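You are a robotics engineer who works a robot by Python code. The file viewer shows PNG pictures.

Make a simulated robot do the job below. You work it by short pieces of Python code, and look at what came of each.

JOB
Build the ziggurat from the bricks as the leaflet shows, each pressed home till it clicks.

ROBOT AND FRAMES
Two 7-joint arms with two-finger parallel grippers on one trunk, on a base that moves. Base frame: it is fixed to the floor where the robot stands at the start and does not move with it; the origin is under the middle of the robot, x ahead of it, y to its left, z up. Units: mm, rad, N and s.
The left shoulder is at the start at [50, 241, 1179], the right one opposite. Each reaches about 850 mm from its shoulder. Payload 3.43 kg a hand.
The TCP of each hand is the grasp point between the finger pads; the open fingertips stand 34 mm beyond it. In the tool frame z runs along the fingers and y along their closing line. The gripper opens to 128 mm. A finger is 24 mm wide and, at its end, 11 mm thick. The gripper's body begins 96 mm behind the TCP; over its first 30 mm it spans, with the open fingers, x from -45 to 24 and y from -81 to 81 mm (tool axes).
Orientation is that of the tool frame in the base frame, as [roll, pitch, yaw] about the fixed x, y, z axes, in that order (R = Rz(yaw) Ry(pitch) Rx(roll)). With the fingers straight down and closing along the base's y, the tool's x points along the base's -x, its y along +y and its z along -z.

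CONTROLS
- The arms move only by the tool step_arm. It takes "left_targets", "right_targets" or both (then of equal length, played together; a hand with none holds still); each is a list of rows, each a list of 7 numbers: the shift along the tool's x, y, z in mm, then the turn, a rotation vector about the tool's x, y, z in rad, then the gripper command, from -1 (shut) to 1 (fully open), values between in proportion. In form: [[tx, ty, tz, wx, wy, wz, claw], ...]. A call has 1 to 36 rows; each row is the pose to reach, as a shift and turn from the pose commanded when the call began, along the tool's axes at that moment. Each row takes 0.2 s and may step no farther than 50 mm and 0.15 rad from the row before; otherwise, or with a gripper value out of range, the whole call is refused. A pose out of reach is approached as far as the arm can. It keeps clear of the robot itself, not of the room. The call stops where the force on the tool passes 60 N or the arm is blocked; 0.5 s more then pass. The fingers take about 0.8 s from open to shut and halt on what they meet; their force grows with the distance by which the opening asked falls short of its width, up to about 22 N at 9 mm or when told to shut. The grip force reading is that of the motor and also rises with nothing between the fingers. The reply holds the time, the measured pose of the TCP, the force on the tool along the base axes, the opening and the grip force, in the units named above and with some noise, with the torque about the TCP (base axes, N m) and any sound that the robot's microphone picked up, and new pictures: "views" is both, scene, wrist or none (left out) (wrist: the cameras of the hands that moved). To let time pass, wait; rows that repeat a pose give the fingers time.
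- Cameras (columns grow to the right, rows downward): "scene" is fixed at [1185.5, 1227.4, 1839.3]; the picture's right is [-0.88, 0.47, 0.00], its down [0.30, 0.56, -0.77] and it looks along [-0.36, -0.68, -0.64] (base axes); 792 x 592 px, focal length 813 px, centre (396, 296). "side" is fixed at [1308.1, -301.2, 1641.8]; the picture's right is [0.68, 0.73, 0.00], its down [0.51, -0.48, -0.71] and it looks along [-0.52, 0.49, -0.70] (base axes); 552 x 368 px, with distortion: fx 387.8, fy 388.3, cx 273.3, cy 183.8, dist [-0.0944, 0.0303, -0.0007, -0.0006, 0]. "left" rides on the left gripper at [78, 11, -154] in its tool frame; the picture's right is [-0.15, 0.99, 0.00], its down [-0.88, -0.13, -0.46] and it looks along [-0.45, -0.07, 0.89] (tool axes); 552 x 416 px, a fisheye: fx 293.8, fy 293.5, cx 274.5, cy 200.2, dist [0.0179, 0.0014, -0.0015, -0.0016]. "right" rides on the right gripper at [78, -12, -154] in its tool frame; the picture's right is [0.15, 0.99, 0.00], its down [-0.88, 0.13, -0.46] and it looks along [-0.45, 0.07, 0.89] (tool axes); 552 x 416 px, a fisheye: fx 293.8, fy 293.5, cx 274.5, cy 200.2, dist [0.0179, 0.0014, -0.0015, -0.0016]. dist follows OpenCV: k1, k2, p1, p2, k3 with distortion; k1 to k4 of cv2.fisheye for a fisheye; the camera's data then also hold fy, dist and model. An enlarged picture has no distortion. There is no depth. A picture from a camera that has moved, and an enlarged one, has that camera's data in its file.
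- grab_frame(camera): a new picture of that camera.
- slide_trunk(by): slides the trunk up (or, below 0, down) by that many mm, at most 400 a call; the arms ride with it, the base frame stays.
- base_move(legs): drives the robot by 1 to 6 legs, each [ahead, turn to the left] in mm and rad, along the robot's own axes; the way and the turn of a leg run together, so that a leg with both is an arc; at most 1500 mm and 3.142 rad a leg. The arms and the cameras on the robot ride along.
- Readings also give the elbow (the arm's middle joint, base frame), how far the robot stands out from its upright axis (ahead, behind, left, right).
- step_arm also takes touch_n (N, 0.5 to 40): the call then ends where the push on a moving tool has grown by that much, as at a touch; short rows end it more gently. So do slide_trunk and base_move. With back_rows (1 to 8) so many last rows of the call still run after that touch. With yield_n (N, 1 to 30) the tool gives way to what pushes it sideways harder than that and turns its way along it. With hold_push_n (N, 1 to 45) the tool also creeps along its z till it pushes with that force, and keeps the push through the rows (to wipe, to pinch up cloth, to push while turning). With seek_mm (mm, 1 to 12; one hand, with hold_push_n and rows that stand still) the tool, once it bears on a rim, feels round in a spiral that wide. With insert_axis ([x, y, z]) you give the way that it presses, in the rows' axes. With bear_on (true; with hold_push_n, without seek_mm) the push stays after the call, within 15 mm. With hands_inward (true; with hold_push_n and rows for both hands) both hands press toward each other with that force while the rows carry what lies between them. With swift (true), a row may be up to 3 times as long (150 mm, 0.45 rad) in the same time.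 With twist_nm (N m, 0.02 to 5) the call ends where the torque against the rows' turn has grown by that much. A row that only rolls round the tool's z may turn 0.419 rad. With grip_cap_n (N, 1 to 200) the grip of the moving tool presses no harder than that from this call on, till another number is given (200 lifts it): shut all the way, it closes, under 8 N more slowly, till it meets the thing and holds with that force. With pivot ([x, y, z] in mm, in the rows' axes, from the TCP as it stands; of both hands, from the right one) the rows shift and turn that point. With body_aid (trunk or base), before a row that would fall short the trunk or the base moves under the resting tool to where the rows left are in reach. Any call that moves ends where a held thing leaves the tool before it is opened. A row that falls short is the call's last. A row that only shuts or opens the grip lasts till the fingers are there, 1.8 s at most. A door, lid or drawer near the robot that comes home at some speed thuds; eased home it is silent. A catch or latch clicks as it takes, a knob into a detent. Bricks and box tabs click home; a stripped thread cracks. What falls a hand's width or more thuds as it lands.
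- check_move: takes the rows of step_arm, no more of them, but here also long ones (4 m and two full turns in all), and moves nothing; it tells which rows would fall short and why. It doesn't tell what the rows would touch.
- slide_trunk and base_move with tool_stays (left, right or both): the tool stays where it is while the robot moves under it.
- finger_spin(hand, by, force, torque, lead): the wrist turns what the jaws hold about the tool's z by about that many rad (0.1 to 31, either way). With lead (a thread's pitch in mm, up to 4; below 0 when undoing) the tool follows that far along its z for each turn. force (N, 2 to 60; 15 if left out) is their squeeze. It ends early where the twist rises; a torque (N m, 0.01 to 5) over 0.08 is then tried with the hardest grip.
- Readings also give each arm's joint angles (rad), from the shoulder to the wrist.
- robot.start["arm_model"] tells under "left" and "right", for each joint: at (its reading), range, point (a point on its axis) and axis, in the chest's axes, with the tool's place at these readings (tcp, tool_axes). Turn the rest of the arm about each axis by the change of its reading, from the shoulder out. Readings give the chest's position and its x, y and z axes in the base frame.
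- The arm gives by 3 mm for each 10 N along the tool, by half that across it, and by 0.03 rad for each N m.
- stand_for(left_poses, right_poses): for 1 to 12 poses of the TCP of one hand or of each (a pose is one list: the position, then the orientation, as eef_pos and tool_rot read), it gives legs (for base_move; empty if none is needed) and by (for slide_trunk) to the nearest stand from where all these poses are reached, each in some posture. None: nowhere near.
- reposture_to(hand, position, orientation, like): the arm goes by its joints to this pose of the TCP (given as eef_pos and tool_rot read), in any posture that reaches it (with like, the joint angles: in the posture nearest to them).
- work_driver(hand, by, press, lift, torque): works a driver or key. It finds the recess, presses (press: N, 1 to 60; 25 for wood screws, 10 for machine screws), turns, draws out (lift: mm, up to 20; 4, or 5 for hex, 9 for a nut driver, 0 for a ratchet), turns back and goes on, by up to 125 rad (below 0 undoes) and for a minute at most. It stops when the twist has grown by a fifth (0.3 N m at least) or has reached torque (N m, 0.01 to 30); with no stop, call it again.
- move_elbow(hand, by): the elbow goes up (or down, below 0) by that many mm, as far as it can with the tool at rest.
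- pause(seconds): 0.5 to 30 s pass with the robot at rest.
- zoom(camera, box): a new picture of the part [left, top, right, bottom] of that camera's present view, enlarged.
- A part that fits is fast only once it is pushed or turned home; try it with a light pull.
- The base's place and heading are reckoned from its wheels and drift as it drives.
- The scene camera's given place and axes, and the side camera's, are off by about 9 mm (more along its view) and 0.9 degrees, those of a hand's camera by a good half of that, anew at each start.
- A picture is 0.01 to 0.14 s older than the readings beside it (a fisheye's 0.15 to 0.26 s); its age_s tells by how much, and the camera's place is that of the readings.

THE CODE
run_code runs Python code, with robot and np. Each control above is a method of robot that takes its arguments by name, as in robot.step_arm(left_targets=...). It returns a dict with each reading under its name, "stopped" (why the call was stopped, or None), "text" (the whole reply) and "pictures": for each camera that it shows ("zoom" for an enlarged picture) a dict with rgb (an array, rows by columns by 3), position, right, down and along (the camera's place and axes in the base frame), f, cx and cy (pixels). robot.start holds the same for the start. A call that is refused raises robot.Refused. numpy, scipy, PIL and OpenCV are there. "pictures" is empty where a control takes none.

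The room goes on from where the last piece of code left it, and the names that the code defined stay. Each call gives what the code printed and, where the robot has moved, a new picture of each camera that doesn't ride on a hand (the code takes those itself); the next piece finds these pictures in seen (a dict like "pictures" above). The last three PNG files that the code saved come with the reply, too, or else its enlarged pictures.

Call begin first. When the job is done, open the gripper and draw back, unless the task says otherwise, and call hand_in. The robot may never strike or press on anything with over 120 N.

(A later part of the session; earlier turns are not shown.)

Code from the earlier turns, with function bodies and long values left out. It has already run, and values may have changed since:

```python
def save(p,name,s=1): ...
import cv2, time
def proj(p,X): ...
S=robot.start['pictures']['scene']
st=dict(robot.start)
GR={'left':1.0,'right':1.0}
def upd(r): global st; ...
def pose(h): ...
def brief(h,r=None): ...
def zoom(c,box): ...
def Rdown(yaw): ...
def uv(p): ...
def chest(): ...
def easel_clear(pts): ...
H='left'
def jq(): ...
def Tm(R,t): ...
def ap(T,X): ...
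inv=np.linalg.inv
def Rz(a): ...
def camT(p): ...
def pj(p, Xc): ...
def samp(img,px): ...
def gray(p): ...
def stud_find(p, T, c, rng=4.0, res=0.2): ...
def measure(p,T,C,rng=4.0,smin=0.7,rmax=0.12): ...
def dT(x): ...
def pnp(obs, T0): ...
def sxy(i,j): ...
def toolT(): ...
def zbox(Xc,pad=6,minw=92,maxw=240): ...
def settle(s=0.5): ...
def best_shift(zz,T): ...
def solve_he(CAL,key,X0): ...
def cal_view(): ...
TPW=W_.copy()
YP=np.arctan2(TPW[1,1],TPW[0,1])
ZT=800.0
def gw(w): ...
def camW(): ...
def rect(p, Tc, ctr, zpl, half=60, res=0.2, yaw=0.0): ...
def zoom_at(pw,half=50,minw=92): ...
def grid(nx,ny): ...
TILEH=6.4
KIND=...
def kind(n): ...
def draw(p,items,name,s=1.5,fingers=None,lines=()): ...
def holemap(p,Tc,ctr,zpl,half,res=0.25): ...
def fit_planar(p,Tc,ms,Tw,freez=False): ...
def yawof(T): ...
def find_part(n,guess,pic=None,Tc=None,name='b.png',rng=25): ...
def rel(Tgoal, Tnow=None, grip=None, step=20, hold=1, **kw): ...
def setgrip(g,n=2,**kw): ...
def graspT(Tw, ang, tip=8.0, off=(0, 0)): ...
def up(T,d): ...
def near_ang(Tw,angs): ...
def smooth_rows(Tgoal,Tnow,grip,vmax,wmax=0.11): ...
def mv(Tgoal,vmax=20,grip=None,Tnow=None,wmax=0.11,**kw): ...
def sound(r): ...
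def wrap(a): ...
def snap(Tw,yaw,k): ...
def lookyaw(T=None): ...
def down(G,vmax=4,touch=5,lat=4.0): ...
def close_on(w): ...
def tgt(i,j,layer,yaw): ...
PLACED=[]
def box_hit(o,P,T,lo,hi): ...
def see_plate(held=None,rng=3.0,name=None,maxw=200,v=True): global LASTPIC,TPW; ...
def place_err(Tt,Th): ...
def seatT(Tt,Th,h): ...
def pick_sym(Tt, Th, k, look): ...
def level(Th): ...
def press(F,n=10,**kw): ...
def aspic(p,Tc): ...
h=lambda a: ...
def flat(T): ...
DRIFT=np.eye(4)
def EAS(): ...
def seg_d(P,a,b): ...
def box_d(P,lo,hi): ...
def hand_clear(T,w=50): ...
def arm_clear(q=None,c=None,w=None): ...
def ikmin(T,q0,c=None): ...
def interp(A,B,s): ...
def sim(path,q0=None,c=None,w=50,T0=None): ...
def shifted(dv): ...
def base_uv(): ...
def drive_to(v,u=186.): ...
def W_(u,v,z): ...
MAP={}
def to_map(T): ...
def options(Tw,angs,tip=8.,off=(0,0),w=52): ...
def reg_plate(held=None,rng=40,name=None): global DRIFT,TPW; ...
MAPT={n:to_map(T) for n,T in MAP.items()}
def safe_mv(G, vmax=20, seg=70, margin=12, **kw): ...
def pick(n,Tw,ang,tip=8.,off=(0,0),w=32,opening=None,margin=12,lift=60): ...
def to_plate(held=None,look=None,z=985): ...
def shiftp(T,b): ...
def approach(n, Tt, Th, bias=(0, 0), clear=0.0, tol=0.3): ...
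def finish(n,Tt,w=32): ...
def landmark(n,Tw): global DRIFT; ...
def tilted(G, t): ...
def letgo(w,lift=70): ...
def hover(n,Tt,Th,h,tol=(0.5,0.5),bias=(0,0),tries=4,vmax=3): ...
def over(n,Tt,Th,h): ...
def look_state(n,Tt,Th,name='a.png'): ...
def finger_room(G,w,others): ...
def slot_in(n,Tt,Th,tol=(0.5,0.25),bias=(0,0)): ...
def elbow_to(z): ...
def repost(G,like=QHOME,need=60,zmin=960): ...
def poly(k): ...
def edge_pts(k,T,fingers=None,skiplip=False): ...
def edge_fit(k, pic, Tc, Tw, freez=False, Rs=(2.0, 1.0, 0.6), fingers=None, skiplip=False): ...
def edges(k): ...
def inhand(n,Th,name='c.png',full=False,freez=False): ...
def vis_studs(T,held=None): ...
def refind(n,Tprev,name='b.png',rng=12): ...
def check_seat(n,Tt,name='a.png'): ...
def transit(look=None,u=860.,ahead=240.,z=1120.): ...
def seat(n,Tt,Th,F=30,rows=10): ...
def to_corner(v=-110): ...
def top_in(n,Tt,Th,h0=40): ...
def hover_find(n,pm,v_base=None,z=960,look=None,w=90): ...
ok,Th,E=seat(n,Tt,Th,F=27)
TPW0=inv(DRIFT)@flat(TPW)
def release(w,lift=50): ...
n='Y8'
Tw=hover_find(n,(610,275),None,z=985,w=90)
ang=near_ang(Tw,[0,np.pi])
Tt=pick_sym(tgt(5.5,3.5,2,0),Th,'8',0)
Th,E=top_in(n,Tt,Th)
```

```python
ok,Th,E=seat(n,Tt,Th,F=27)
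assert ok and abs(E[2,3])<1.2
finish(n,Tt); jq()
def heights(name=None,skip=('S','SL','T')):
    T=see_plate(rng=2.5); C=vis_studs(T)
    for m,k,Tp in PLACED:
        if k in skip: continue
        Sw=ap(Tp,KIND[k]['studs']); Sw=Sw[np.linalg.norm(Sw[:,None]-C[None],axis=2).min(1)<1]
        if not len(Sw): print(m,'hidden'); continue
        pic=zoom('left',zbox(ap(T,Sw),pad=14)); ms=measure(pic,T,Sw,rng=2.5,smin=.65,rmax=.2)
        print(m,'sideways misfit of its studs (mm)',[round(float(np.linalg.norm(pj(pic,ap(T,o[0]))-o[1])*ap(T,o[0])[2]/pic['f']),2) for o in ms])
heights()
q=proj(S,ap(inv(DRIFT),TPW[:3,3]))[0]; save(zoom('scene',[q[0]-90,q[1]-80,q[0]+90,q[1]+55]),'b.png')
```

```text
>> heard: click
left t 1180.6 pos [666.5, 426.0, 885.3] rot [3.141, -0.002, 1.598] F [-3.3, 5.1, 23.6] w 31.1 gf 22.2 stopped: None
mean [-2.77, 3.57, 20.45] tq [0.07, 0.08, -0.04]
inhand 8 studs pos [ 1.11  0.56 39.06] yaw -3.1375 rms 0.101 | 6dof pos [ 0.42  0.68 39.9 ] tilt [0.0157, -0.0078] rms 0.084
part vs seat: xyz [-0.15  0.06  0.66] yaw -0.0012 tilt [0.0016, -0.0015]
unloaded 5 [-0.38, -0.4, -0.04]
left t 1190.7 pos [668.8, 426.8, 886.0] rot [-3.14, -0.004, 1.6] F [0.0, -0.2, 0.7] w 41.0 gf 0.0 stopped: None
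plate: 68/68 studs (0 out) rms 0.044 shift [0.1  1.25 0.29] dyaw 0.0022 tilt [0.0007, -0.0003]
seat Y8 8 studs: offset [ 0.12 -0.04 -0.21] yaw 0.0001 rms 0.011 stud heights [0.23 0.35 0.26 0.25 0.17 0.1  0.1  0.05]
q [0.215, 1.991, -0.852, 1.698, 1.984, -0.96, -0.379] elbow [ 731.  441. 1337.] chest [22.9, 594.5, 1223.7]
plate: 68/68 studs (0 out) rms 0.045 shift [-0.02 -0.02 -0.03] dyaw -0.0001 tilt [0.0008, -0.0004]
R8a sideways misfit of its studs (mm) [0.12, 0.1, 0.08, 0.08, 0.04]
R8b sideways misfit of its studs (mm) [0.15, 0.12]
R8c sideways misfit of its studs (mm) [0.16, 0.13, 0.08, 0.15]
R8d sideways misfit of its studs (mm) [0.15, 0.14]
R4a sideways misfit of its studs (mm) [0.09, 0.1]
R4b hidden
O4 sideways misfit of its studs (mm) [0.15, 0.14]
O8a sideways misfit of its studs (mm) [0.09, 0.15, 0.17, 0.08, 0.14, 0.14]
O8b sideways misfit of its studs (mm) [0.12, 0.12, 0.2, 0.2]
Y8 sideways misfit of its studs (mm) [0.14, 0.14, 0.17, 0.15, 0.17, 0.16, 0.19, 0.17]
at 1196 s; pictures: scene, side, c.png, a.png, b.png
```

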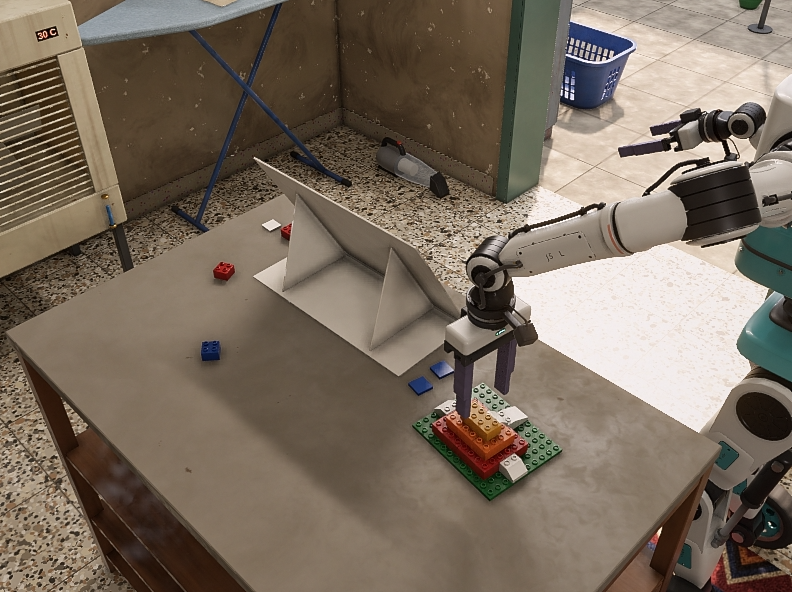

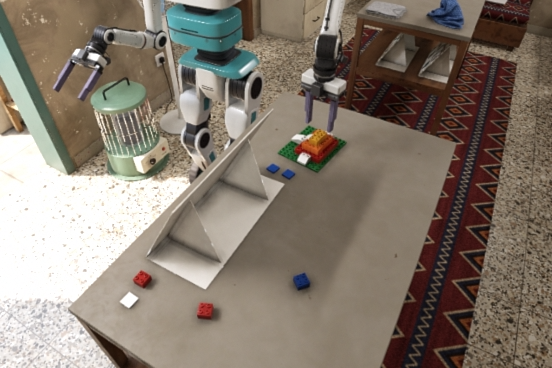

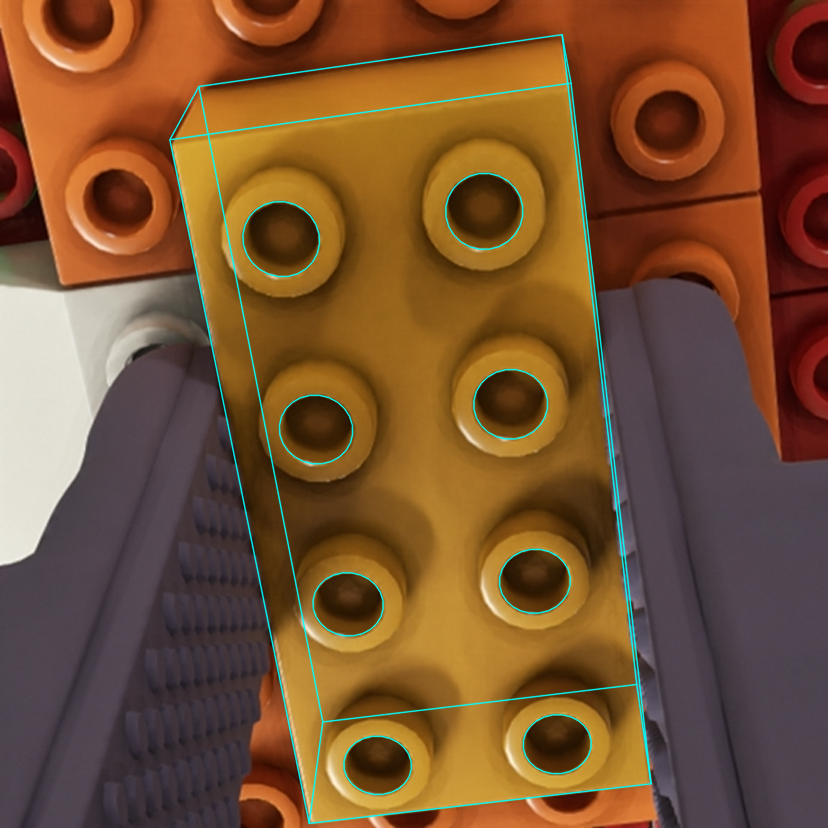

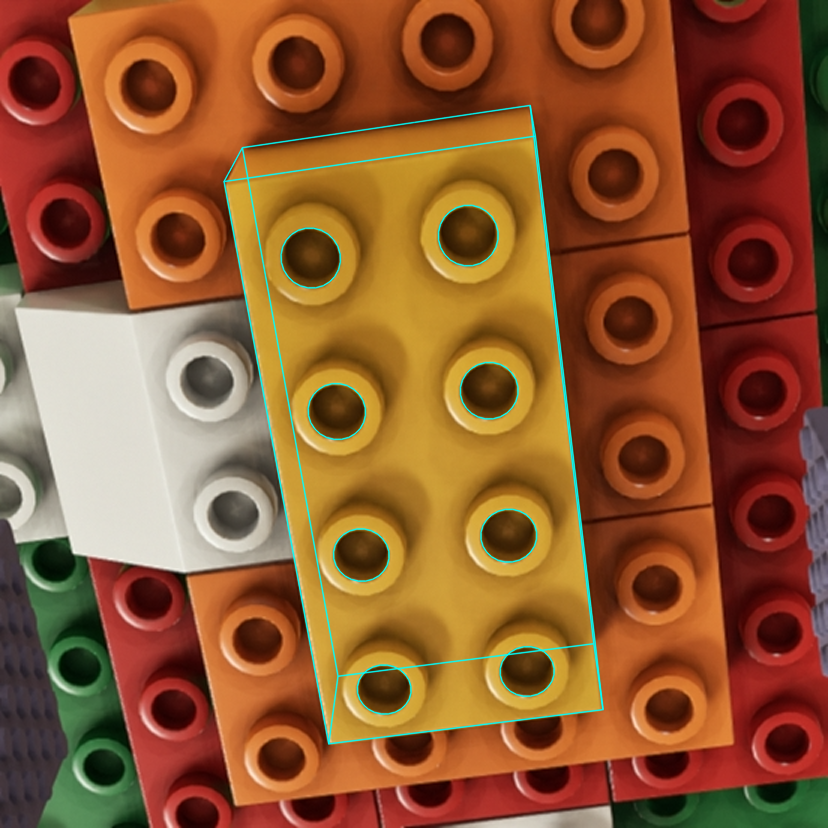

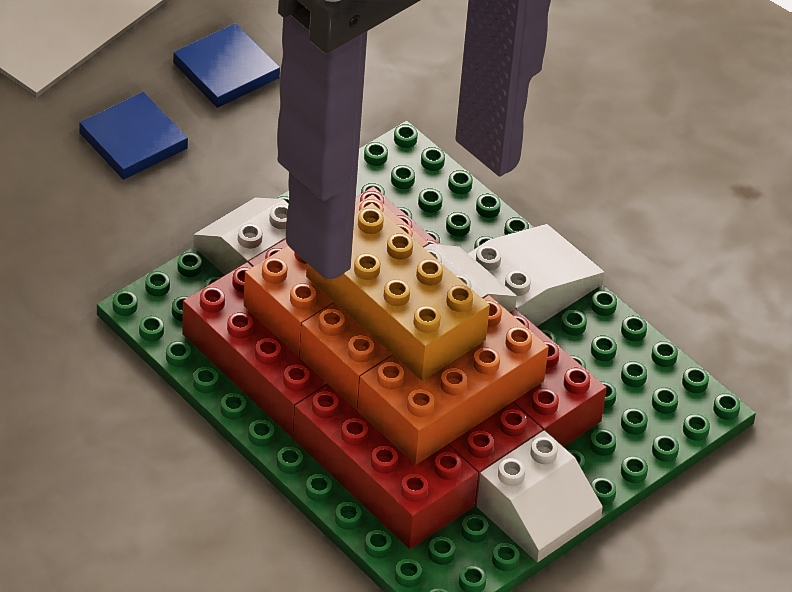

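```python
safe_mv(up(toolT(),40),15)
transit(); setgrip(gw(100),4); drive_to(-60); settle(); jq(); print(arm_clear())
n='B4'; MAP[n]=find_part(n,(DRIFT@MAPT[n])[:3,3],name=None); landmark(n,MAP[n])
options(MAP[n],[0,np.pi/2,np.pi,-np.pi/2])
ang=near_ang(MAP[n],[0,np.pi/2,np.pi,-np.pi/2]); print(ang)
Th=pick(n,MAP[n],ang,tip=9)
```

```text
q [0.176, 2.128, -0.543, 1.265, 2.196, -1.461, -0.717] elbow [ 708.  443. 1380.] chest [22.9, 594.5, 1223.9]
base (array([179.25, -62.69]), np.float64(-0.011694409310026188)) None
q [0.18, 2.128, -0.545, 1.265, 2.194, -1.461, -0.721] elbow [ 613. -169. 1378.] chest [128.1, -12.6, 1223.6]
{'upper': 219, 'fore': 247, 'fing': 64, 'body': 155, 'cam': 214, 'wrist': 203}
B4 studs 2 / 4 pos [927.2  -41.14 800.  ] uv [ 867.52 -329.85] yaw -2.1141 rms 0.005 | free z 800.36 0.0
drift by B4 [-0.19 -8.36]
ang 0.00 look -2.43 [ 0.69  1.67 -1.62  0.85  2.35 -0.99 -1.77] 0.1 {'upper': 96, 'fore': 84, 'fing': 106, 'body': 145, 'cam': 228, 'wrist': 179} [ 655. -182. 1231.]
ang 1.57 look -0.86 [ 0.41  1.67 -1.4   0.85  2.42 -0.97 -0.22] 0.1 {'upper': 100, 'fore': 86, 'fing': 108, 'body': 162, 'cam': 146, 'wrist': 179} [ 654. -188. 1236.]
ang 3.14 look 0.71 [-0.01  1.69 -1.1   0.85  2.56 -0.94  1.3 ] 0.1 {'upper': 106, 'fore': 89, 'fing': 95, 'body': 157, 'cam': 134, 'wrist': 179} [ 652. -199. 1242.]
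ang -1.57 look 2.28 [ 1.79  1.85 -2.24  1.1   1.66 -1.12 -2.95] 43.6 {'upper': 61, 'fore': 53, 'fing': 96, 'body': 121, 'cam': 194, 'wrist': 140} [ 657. -124. 1196.]
0
{'upper': 129, 'fore': 120, 'fing': 188, 'body': 146, 'cam': 241, 'wrist': 179}
B4 studs 4 / 4 pos [926.82 -39.58 800.  ] uv [ 867.65 -328.25] yaw -2.1147 rms 0.012 | free z 799.69 0.005
B4 studs 4 / 4 pos [927.04 -39.47 800.  ] uv [ 867.89 -328.21] yaw -0.5439 rms 0.03 | free z 799.48 0.02
B4 studs 4 / 4 pos [928.73 -39.99 800.  ] uv [ 869.33 -329.24] yaw 1.0274 rms 0.081 | free z 798.36 0.025
before closing [-0.09  0.17 42.6 ] {'upper': 99, 'fore': 86, 'fing': 178, 'body': 154, 'cam': 241, 'wrist': 179}
q [0.677, 1.679, -1.607, 0.864, 2.335, -0.986, -1.756] elbow [ 657. -177. 1232.] chest [129.1, -11.6, 1224.2]
left t 1224.0 pos [928.5, -40.0, 842.6] rot [-3.142, -0.005, 1.029] F [0.4, 0.7, -0.1] w 30.6 gf 21.6 stopped: None
inhand 4 studs pos [-0.53  0.52 43.89] yaw -3.1414 rms 0.059 | 6dof pos [-1.83  0.47 44.98] tilt [0.036, -0.0017] rms 0.015
at 1227 s; pictures: scene, side, b.png, c.png
```

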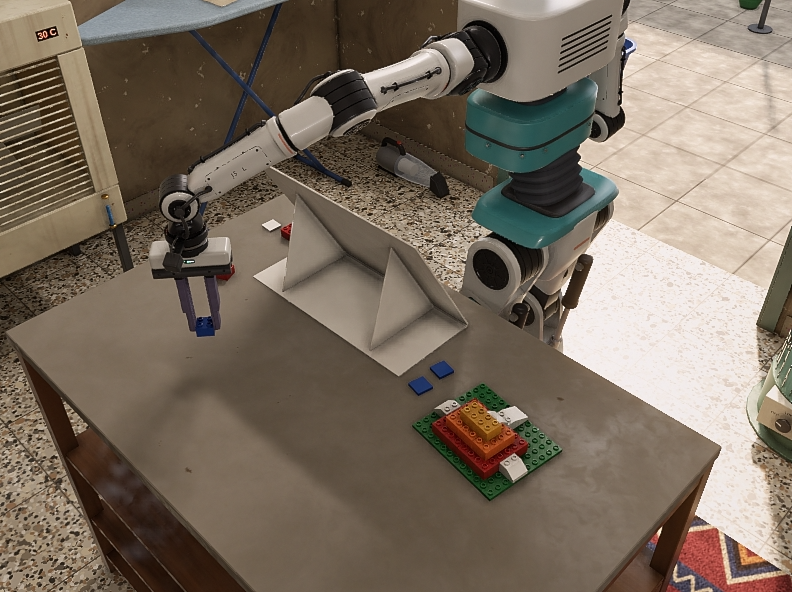

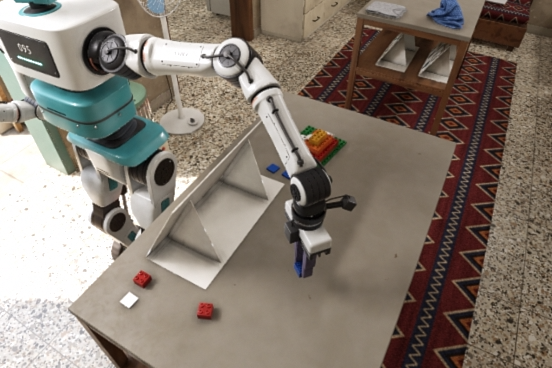

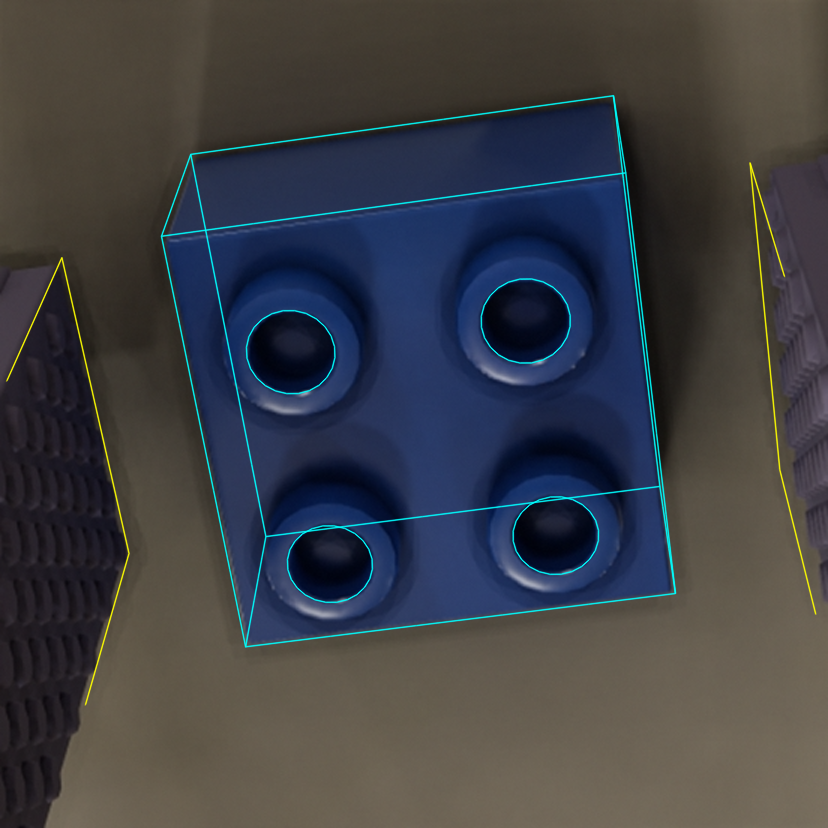

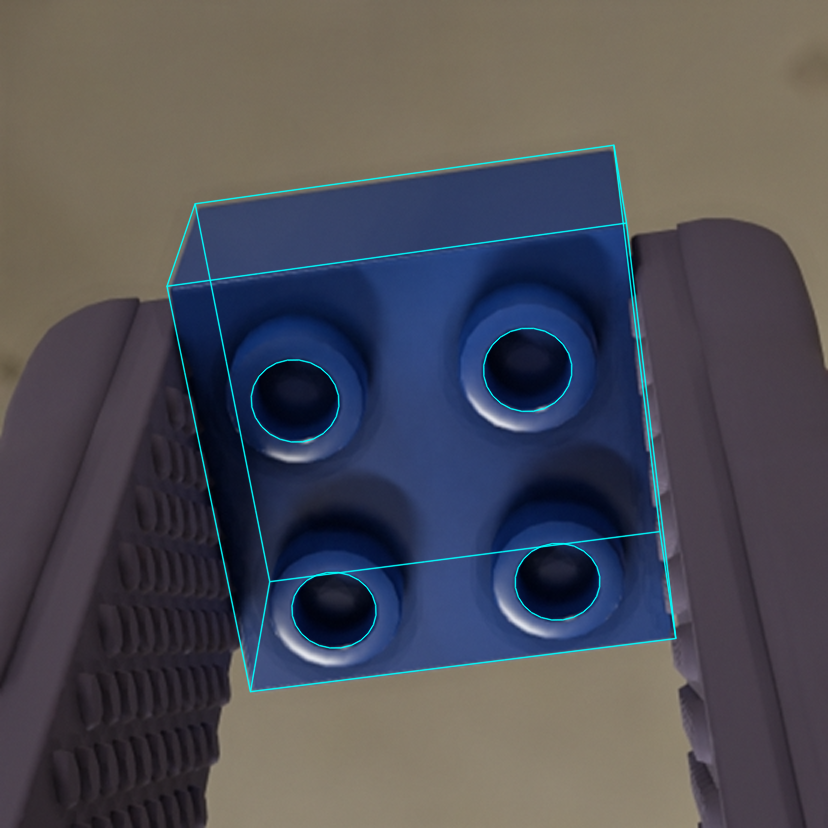

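```python
safe_mv(Tm(toolT()[:3,:3],W_(900,-260,1000)),20); jq()
transit(); to_plate(('4',Th),z=1020)
Tt=pick_sym(tgt(5.5,3.5,3,0),Th,'4',0)
Th,E=top_in(n,Tt,Th)
assert np.linalg.norm(E[:2,3])<0.7 and E[2,3]<4.3
ok,Th,E=seat(n,Tt,Th,F=22)
assert ok and abs(E[2,3])<1.2
finish(n,Tt); jq()
```

```text
q [0.604, 2.03, -1.148, 1.333, 2.073, -1.222, -1.396] elbow [ 641. -123. 1328.] chest [129.0, -11.6, 1224.0]
q [0.234, 2.101, -0.565, 1.255, 2.154, -1.482, -0.709] elbow [ 617. -167. 1372.] chest [129.1, -11.6, 1224.4]
base (array([191.07, 551.17]), np.float64(-0.02469440931002609)) None
register: shift [  1.47 -11.46] score 44 next 31 holes 96
plate: 80/80 studs (0 out) rms 0.045 shift [ 0.45 -0.62 -2.41] dyaw -0.0192 tilt [-0.0012, 0.0009]
base (array([190.52, 547.11]), np.float64(-0.012167163469242404))
inhand 4 studs pos [-0.49  0.53 43.89] yaw -3.1391 rms 0.068 | 6dof pos [-2.03  0.44 45.17] tilt [0.0427, -0.0009] rms 0.010
part vs seat: xyz [ 0.58 -0.54 13.49] yaw 0.0059 tilt [-0.0005, 0.0023]
part vs seat: xyz [-0.17 -0.29  6.75] yaw -0.0033 tilt [-0.0008, 0.0023]
   >> stopped in row 9 (left hand): the force on the tool changed by as much as was asked; the commanded pose now lies on the row's line, as far along as the tool got
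left t 1250.0 pos [668.1, 415.6, 912.0] rot [-3.14, 0.001, 1.577] F [-0.4, -0.7, 0.8] w 30.6 gf 21.4 stopped: stopped in row 9 (left hand): the force on the tool changed by as much as was asked; the commanded pose now lies on the row's line, as far along as the tool got
inhand 4 studs pos [-0.46  0.53 43.83] yaw -3.1389 rms 0.062 | 6dof pos [-1.84  0.43 44.97] tilt [0.0385, 0.0002] rms 0.012
part vs seat: xyz [-0.02  0.06  3.34] yaw -0.0032 tilt [-0.0008, 0.002]
F [0.18, -0.12, 0.03]
q [0.271, 1.963, -0.953, 1.716, 1.943, -0.906, -0.372] elbow [ 733.  425. 1327.] chest [30.5, 584.8, 1223.5]
   >> heard: click
left t 1252.8 pos [668.6, 415.4, 908.2] rot [3.141, 0.0, 1.58] F [-2.6, 4.2, 23.7] w 30.6 gf 21.6 stopped: None
mean [-2.23, 2.55, 18.14] tq [0.16, 0.12, 0.0]
inhand 4 studs pos [-0.54  0.53 43.88] yaw -3.1396 rms 0.060 | 6dof pos [-1.87  0.36 44.97] tilt [0.037, 0.0032] rms 0.013
part vs seat: xyz [0.11 0.1  0.18] yaw -0.0014 tilt [-0.0016, -0.002]
unloaded 5 [-0.23, -0.36, -0.17]
left t 1262.6 pos [668.9, 415.5, 911.1] rot [-3.14, 0.0, 1.578] F [1.2, 0.0, -0.3] w 41.2 gf 0.2 stopped: None
plate: 73/73 studs (0 out) rms 0.044 shift [-0.14 -0.67  0.79] dyaw -0.0024 tilt [0.0019, -0.0008]
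seat B4 4 studs: offset [ 0.15  0.03 -0.15] yaw 0.0001 rms 0.012 stud heights [0.24 0.31 0.27 0.23]
q [0.328, 2.051, -0.925, 1.74, 2.002, -0.998, -0.401] elbow [ 724.  437. 1354.] chest [30.9, 584.8, 1223.5]
at 1268 s; pictures: scene, side, c.png, a.png
```

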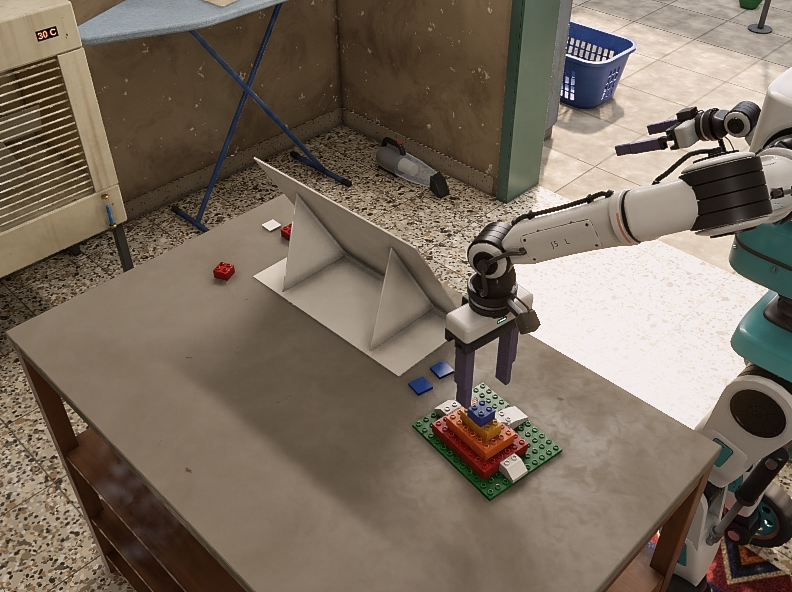

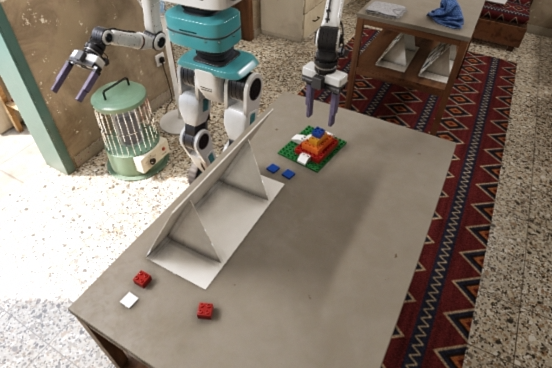

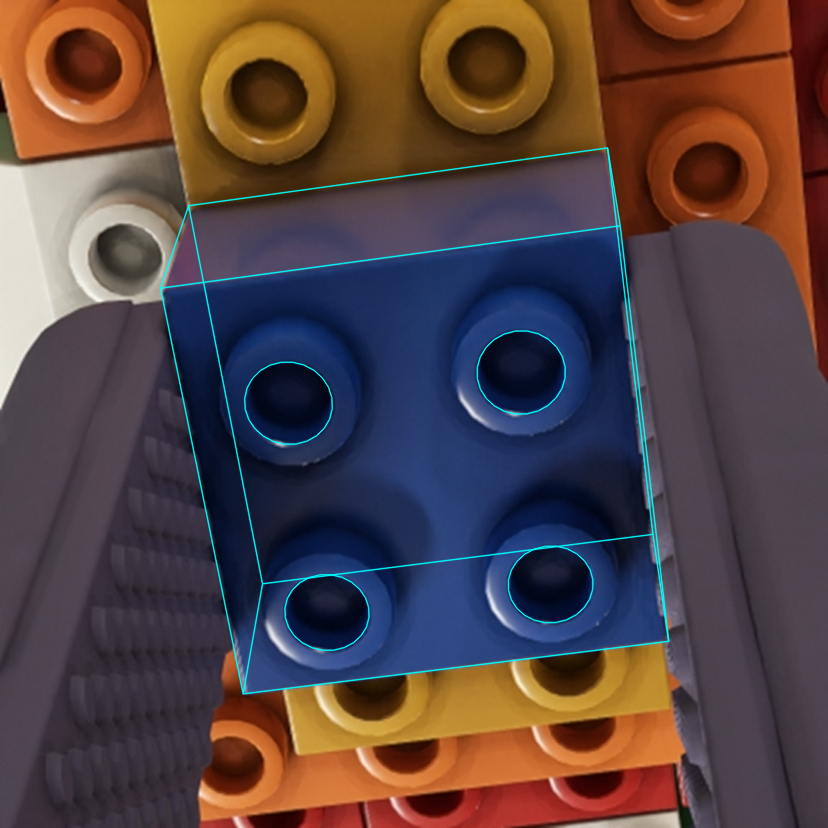

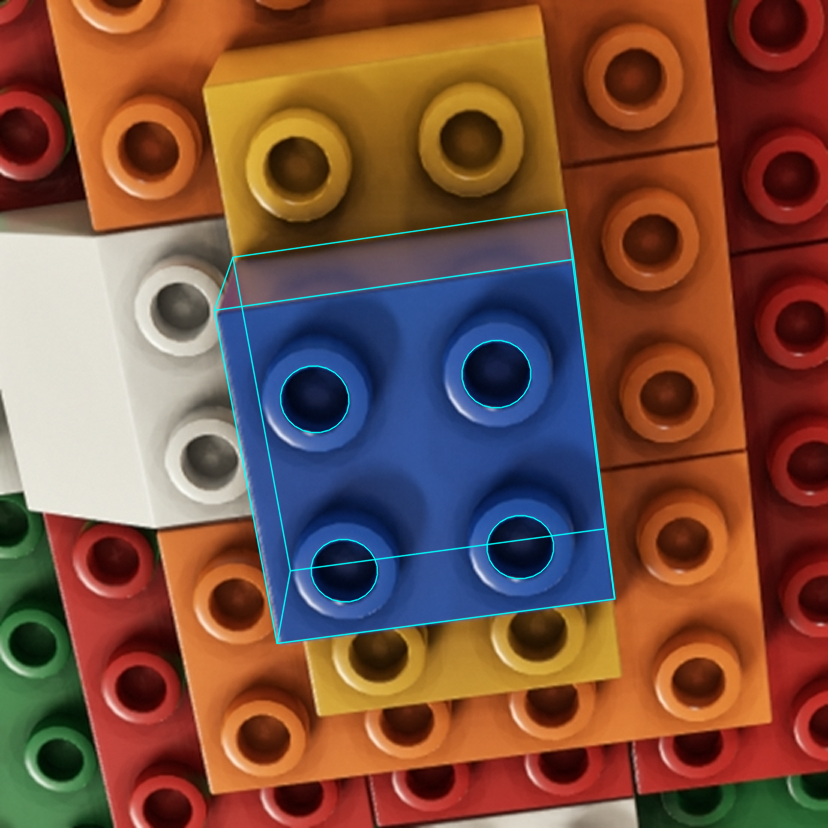

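```python
def find_tile(n,guess,name='b.png'):
    pic,Tc=zoom_at([guess[0],guess[1],ZT+6],42); res=0.25; half=40
    im=rect(pic,Tc,guess,ZT+TILEH,half,res).astype(float)
    m=(im.min(2)>0.88*np.percentile(im.min(2),95)) if n=='TW' else (im[...,2]>im[...,0]*1.35+8)
    m=cv2.morphologyEx(m.astype('uint8'),cv2.MORPH_OPEN,np.ones((5,5),'uint8'))
    cs=[c for c in cv2.findContours(m,cv2.RETR_EXTERNAL,cv2.CHAIN_APPROX_NONE)[0] if 700<cv2.contourArea(c)*res**2<1400]
    c=min(cs,key=lambda c:np.linalg.norm(c[:,0].mean(0)-half/res)); (x,y),(a,b),ang=cv2.minAreaRect(c)
    T=Tm(Rz(-np.radians(ang)),[guess[0]-half+x*res,guess[1]+half-y*res,ZT])
    T,e,mm,M=edge_fit('T',pic,Tc,T,Rs=(2.5,1.2,.6))
    print(n,'blob',round(a*res,1),round(b*res,1),'edges %d/%d'%(mm,M),'pos',T[:3,3],'yaw %.4f med %.3f'%(yawof(T),e))
    if name: draw(pic,[('T',inv(Tc)@T,(255,0,255))],name,fingers=st['left_gripper_width'])
    return T
safe_mv(up(toolT(),40),15)
to_corner(-190)
n='TW'; MAP[n]=find_tile(n,(DRIFT@MAPT[n])[:3,3]); MAP['R4d']=find_part('R4d',(DRIFT@MAPT['R4d'])[:3,3],name=None); landmark('R4d',MAP['R4d'])
print(uv(to_map(MAP[n])[:3,3]))
options(MAP[n],[0,np.pi/2,np.pi,-np.pi/2],tip=1,w=46)
for a in (0,np.pi/2): print(finger_room(graspT(MAP[n],a),46,{'R4d':MAP['R4d']}))
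```

```text
q [0.248, 2.103, -0.562, 1.285, 2.145, -1.484, -0.696] elbow [ 716.  430. 1371.] chest [30.8, 584.8, 1223.7]
base (array([ 185.24, -196.28]), np.float64(-0.015167163469242517)) None
q [0.248, 2.103, -0.562, 1.285, 2.145, -1.484, -0.696] elbow [ 600. -305. 1373.] chest [153.7, -149.3, 1224.3]
{'upper': 210, 'fore': 244, 'fing': 137, 'body': 187, 'cam': 230, 'wrist': 240}
R4c studs 4 / 4 pos [ 791.29 -259.25  800.  ] uv [ 670.06 -494.33] yaw 0.546 rms 0.013 | free z 800.17 0.013
drift by R4c [  2.06 -11.88]
q [0.419, 2.3, -0.396, 2.251, 2.183, -1.271, 0.297] elbow [ 571. -257. 1414.] chest [153.1, -149.4, 1223.3]
{'upper': 241, 'fore': 255, 'fing': 110, 'body': 158, 'cam': 179, 'wrist': 208}
TW blob 31.3 31.3 edges 59/59 pos [ 622.38 -349.46  800.  ] yaw -1.4854 med 0.018
R4d studs 4 / 4 pos [ 606.27 -292.46  800.  ] uv [ 483.96 -467.84] yaw -2.9976 rms 0.019 | free z 800.64 0.015
drift by R4d [0.05 1.09]
[ 614.02 -463.15  800.  ]
ang 0.00 look -1.80 [-0.02  1.74 -0.68  2.14  1.31 -0.89  0.54] 0.0 {'upper': 125, 'fore': 48, 'fing': 96, 'body': 86, 'cam': 5, 'wrist': 69} [ 628. -348. 1263.]
ang 1.57 look -0.23 [-0.7   2.25 -0.37  2.14  1.46 -0.33  2.29] 0.1 {'upper': 211, 'fore': 91, 'fing': 69, 'body': 30, 'cam': 88, 'wrist': 69} [ 547. -456. 1356.]
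ang 3.14 look 1.34 [-0.86  2.52 -0.45  2.13  2.52 -0.01  2.94] 38.3 {'upper': 240, 'fore': 88, 'fing': 88, 'body': 67, 'cam': 135, 'wrist': 67} [ 480. -507. 1370.]
ang -1.57 look 2.91 [ 0.41  1.69 -1.06  2.14  1.29 -0.97 -1.06] 0.3 {'upper': 108, 'fore': 41, 'fing': 69, 'body': 30, 'cam': 100, 'wrist': 69} [ 633. -334. 1245.]
{'R4d': np.float64(29.3)}
{'R4d': np.float64(8.1)}
at 1284 s; pictures: scene, side, b.png
```

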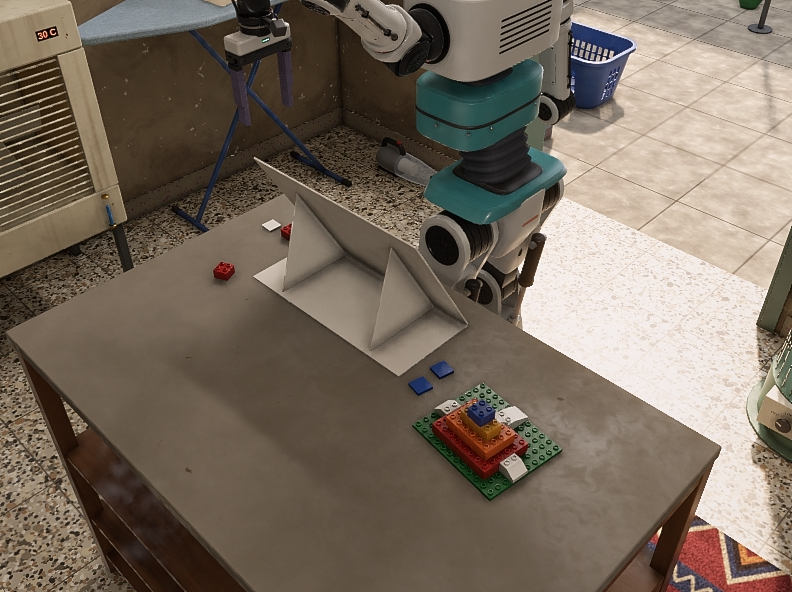

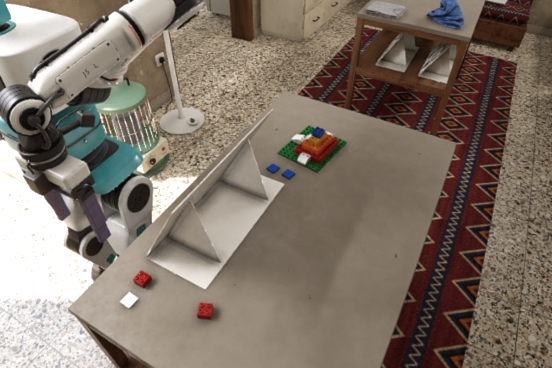

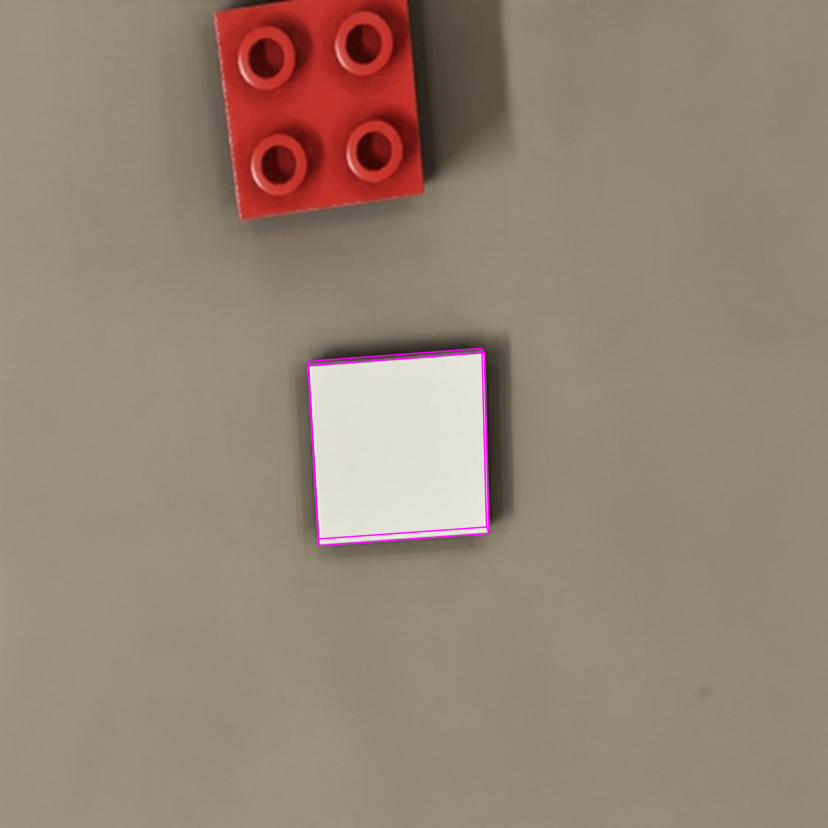

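```python
def pick_tile(n,Tw,ang,opening=45,margin=12,lift=60):
    setgrip(gw(opening),4); G=graspT(Tw,ang,3)
    safe_mv(Tm(G[:3,:3],[*G[:2,3],pose(H)[0][2]]),25,margin=margin)
    safe_mv(up(G,65),15,margin=margin); settle(); print(arm_clear())
    Tw=refind(n,Tw,name=None); G=graspT(Tw,ang,3)
    down(up(G,28),6,lat=8); settle()
    Tw=refind(n,Tw,name=None); G=graspT(Tw,ang,3)
    down(G); settle(); Tw=refind(n,Tw,name=None); G=graspT(Tw,ang,3)
    r=mv(up(G,-6),0.8,touch_n=3); r=settle(); print('touch at',r['left_eef_pos'],r['left_mean force'],arm_clear())
    f=max(r['left_mean force'][2],0)
    upd(robot.step_arm(left_targets=[[0,0,-(0.6+0.35*f),0,0,0,float(GR[H])]]*3)); r=settle(); print(r['left_eef_pos'],r['left_mean force'])
    Tw=refind(n,Tw,name='b.png'); Th=inv(toolT())@Tw; print('before closing',Th[:3,3]); jq()
    close_on(32); assert abs(st['left_gripper_width']-30.5)<1.8
    r=mv(up(toolT(),lift),8); settle(); brief(H); Th=inhand(n,level(Th),freez=True)
    return Th
Th=pick_tile(n,MAP[n],-np.pi/2)
q=proj(S,ap(inv(DRIFT),ap(toolT(),[0,0,30])))[0]; save(zoom('scene',[q[0]-65,q[1]-50,q[0]+65,q[1]+48]),'a.png')
```

```text
{'upper': 144, 'fore': 85, 'fing': 70, 'body': 43, 'cam': 105, 'wrist': 90}
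TW edges 81/81 pos [ 622.22 -348.94  800.  ] yaw -1.4820 med 0.022
TW edges 81/81 pos [ 622.08 -348.48  800.  ] yaw -1.4827 med 0.027
TW edges 81/81 pos [ 623.04 -349.63  800.  ] yaw -1.4806 med 0.052
   >> stopped in row 6 (left hand): the force on the tool changed by as much as was asked; the commanded pose now lies on the row's line, as far along as the tool got
left t 1304.6 pos [621.0, -347.7, 833.7] rot [3.141, -0.001, 0.092] F [-0.3, -0.4, 0.5] w 45.5 gf 0.3 stopped: stopped in row 6 (left hand): the force on the tool changed by as much as was asked; the commanded pose now lies on the row's line, as far along as the tool got
touch at [621.8, -348.5, 833.8] [-0.28, -0.13, 0.18] {'upper': 108, 'fore': 40, 'fing': 69, 'body': 29, 'cam': 99, 'wrist': 68}
[620.8, -347.2, 835.2] [-0.09, 0.44, 0.26]
TW edges 81/81 pos [ 621.24 -348.32  800.  ] yaw -1.4803 med 0.054
before closing [ 0.3   1.14 35.2 ]
q [0.393, 1.688, -1.051, 2.143, 1.279, -0.965, -1.049] elbow [ 632. -331. 1246.] chest [153.1, -149.4, 1223.2]
left t 1309.1 pos [620.5, -347.5, 835.2] rot [-3.137, -0.004, 0.088] F [-0.2, 1.2, -0.4] w 30.9 gf 22.2 stopped: None
left t 1312.3 pos [621.6, -348.7, 894.2] rot [-3.137, -0.004, 0.088] F [-0.3, 1.2, -0.2] w 30.9 gf 21.7 stopped: None
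inhand edges 74/81 pos [ 0.05  0.37 36.23] yaw 1.5751 med 0.043
at 1312 s; pictures: scene, side, b.png, c.png, a.png
```

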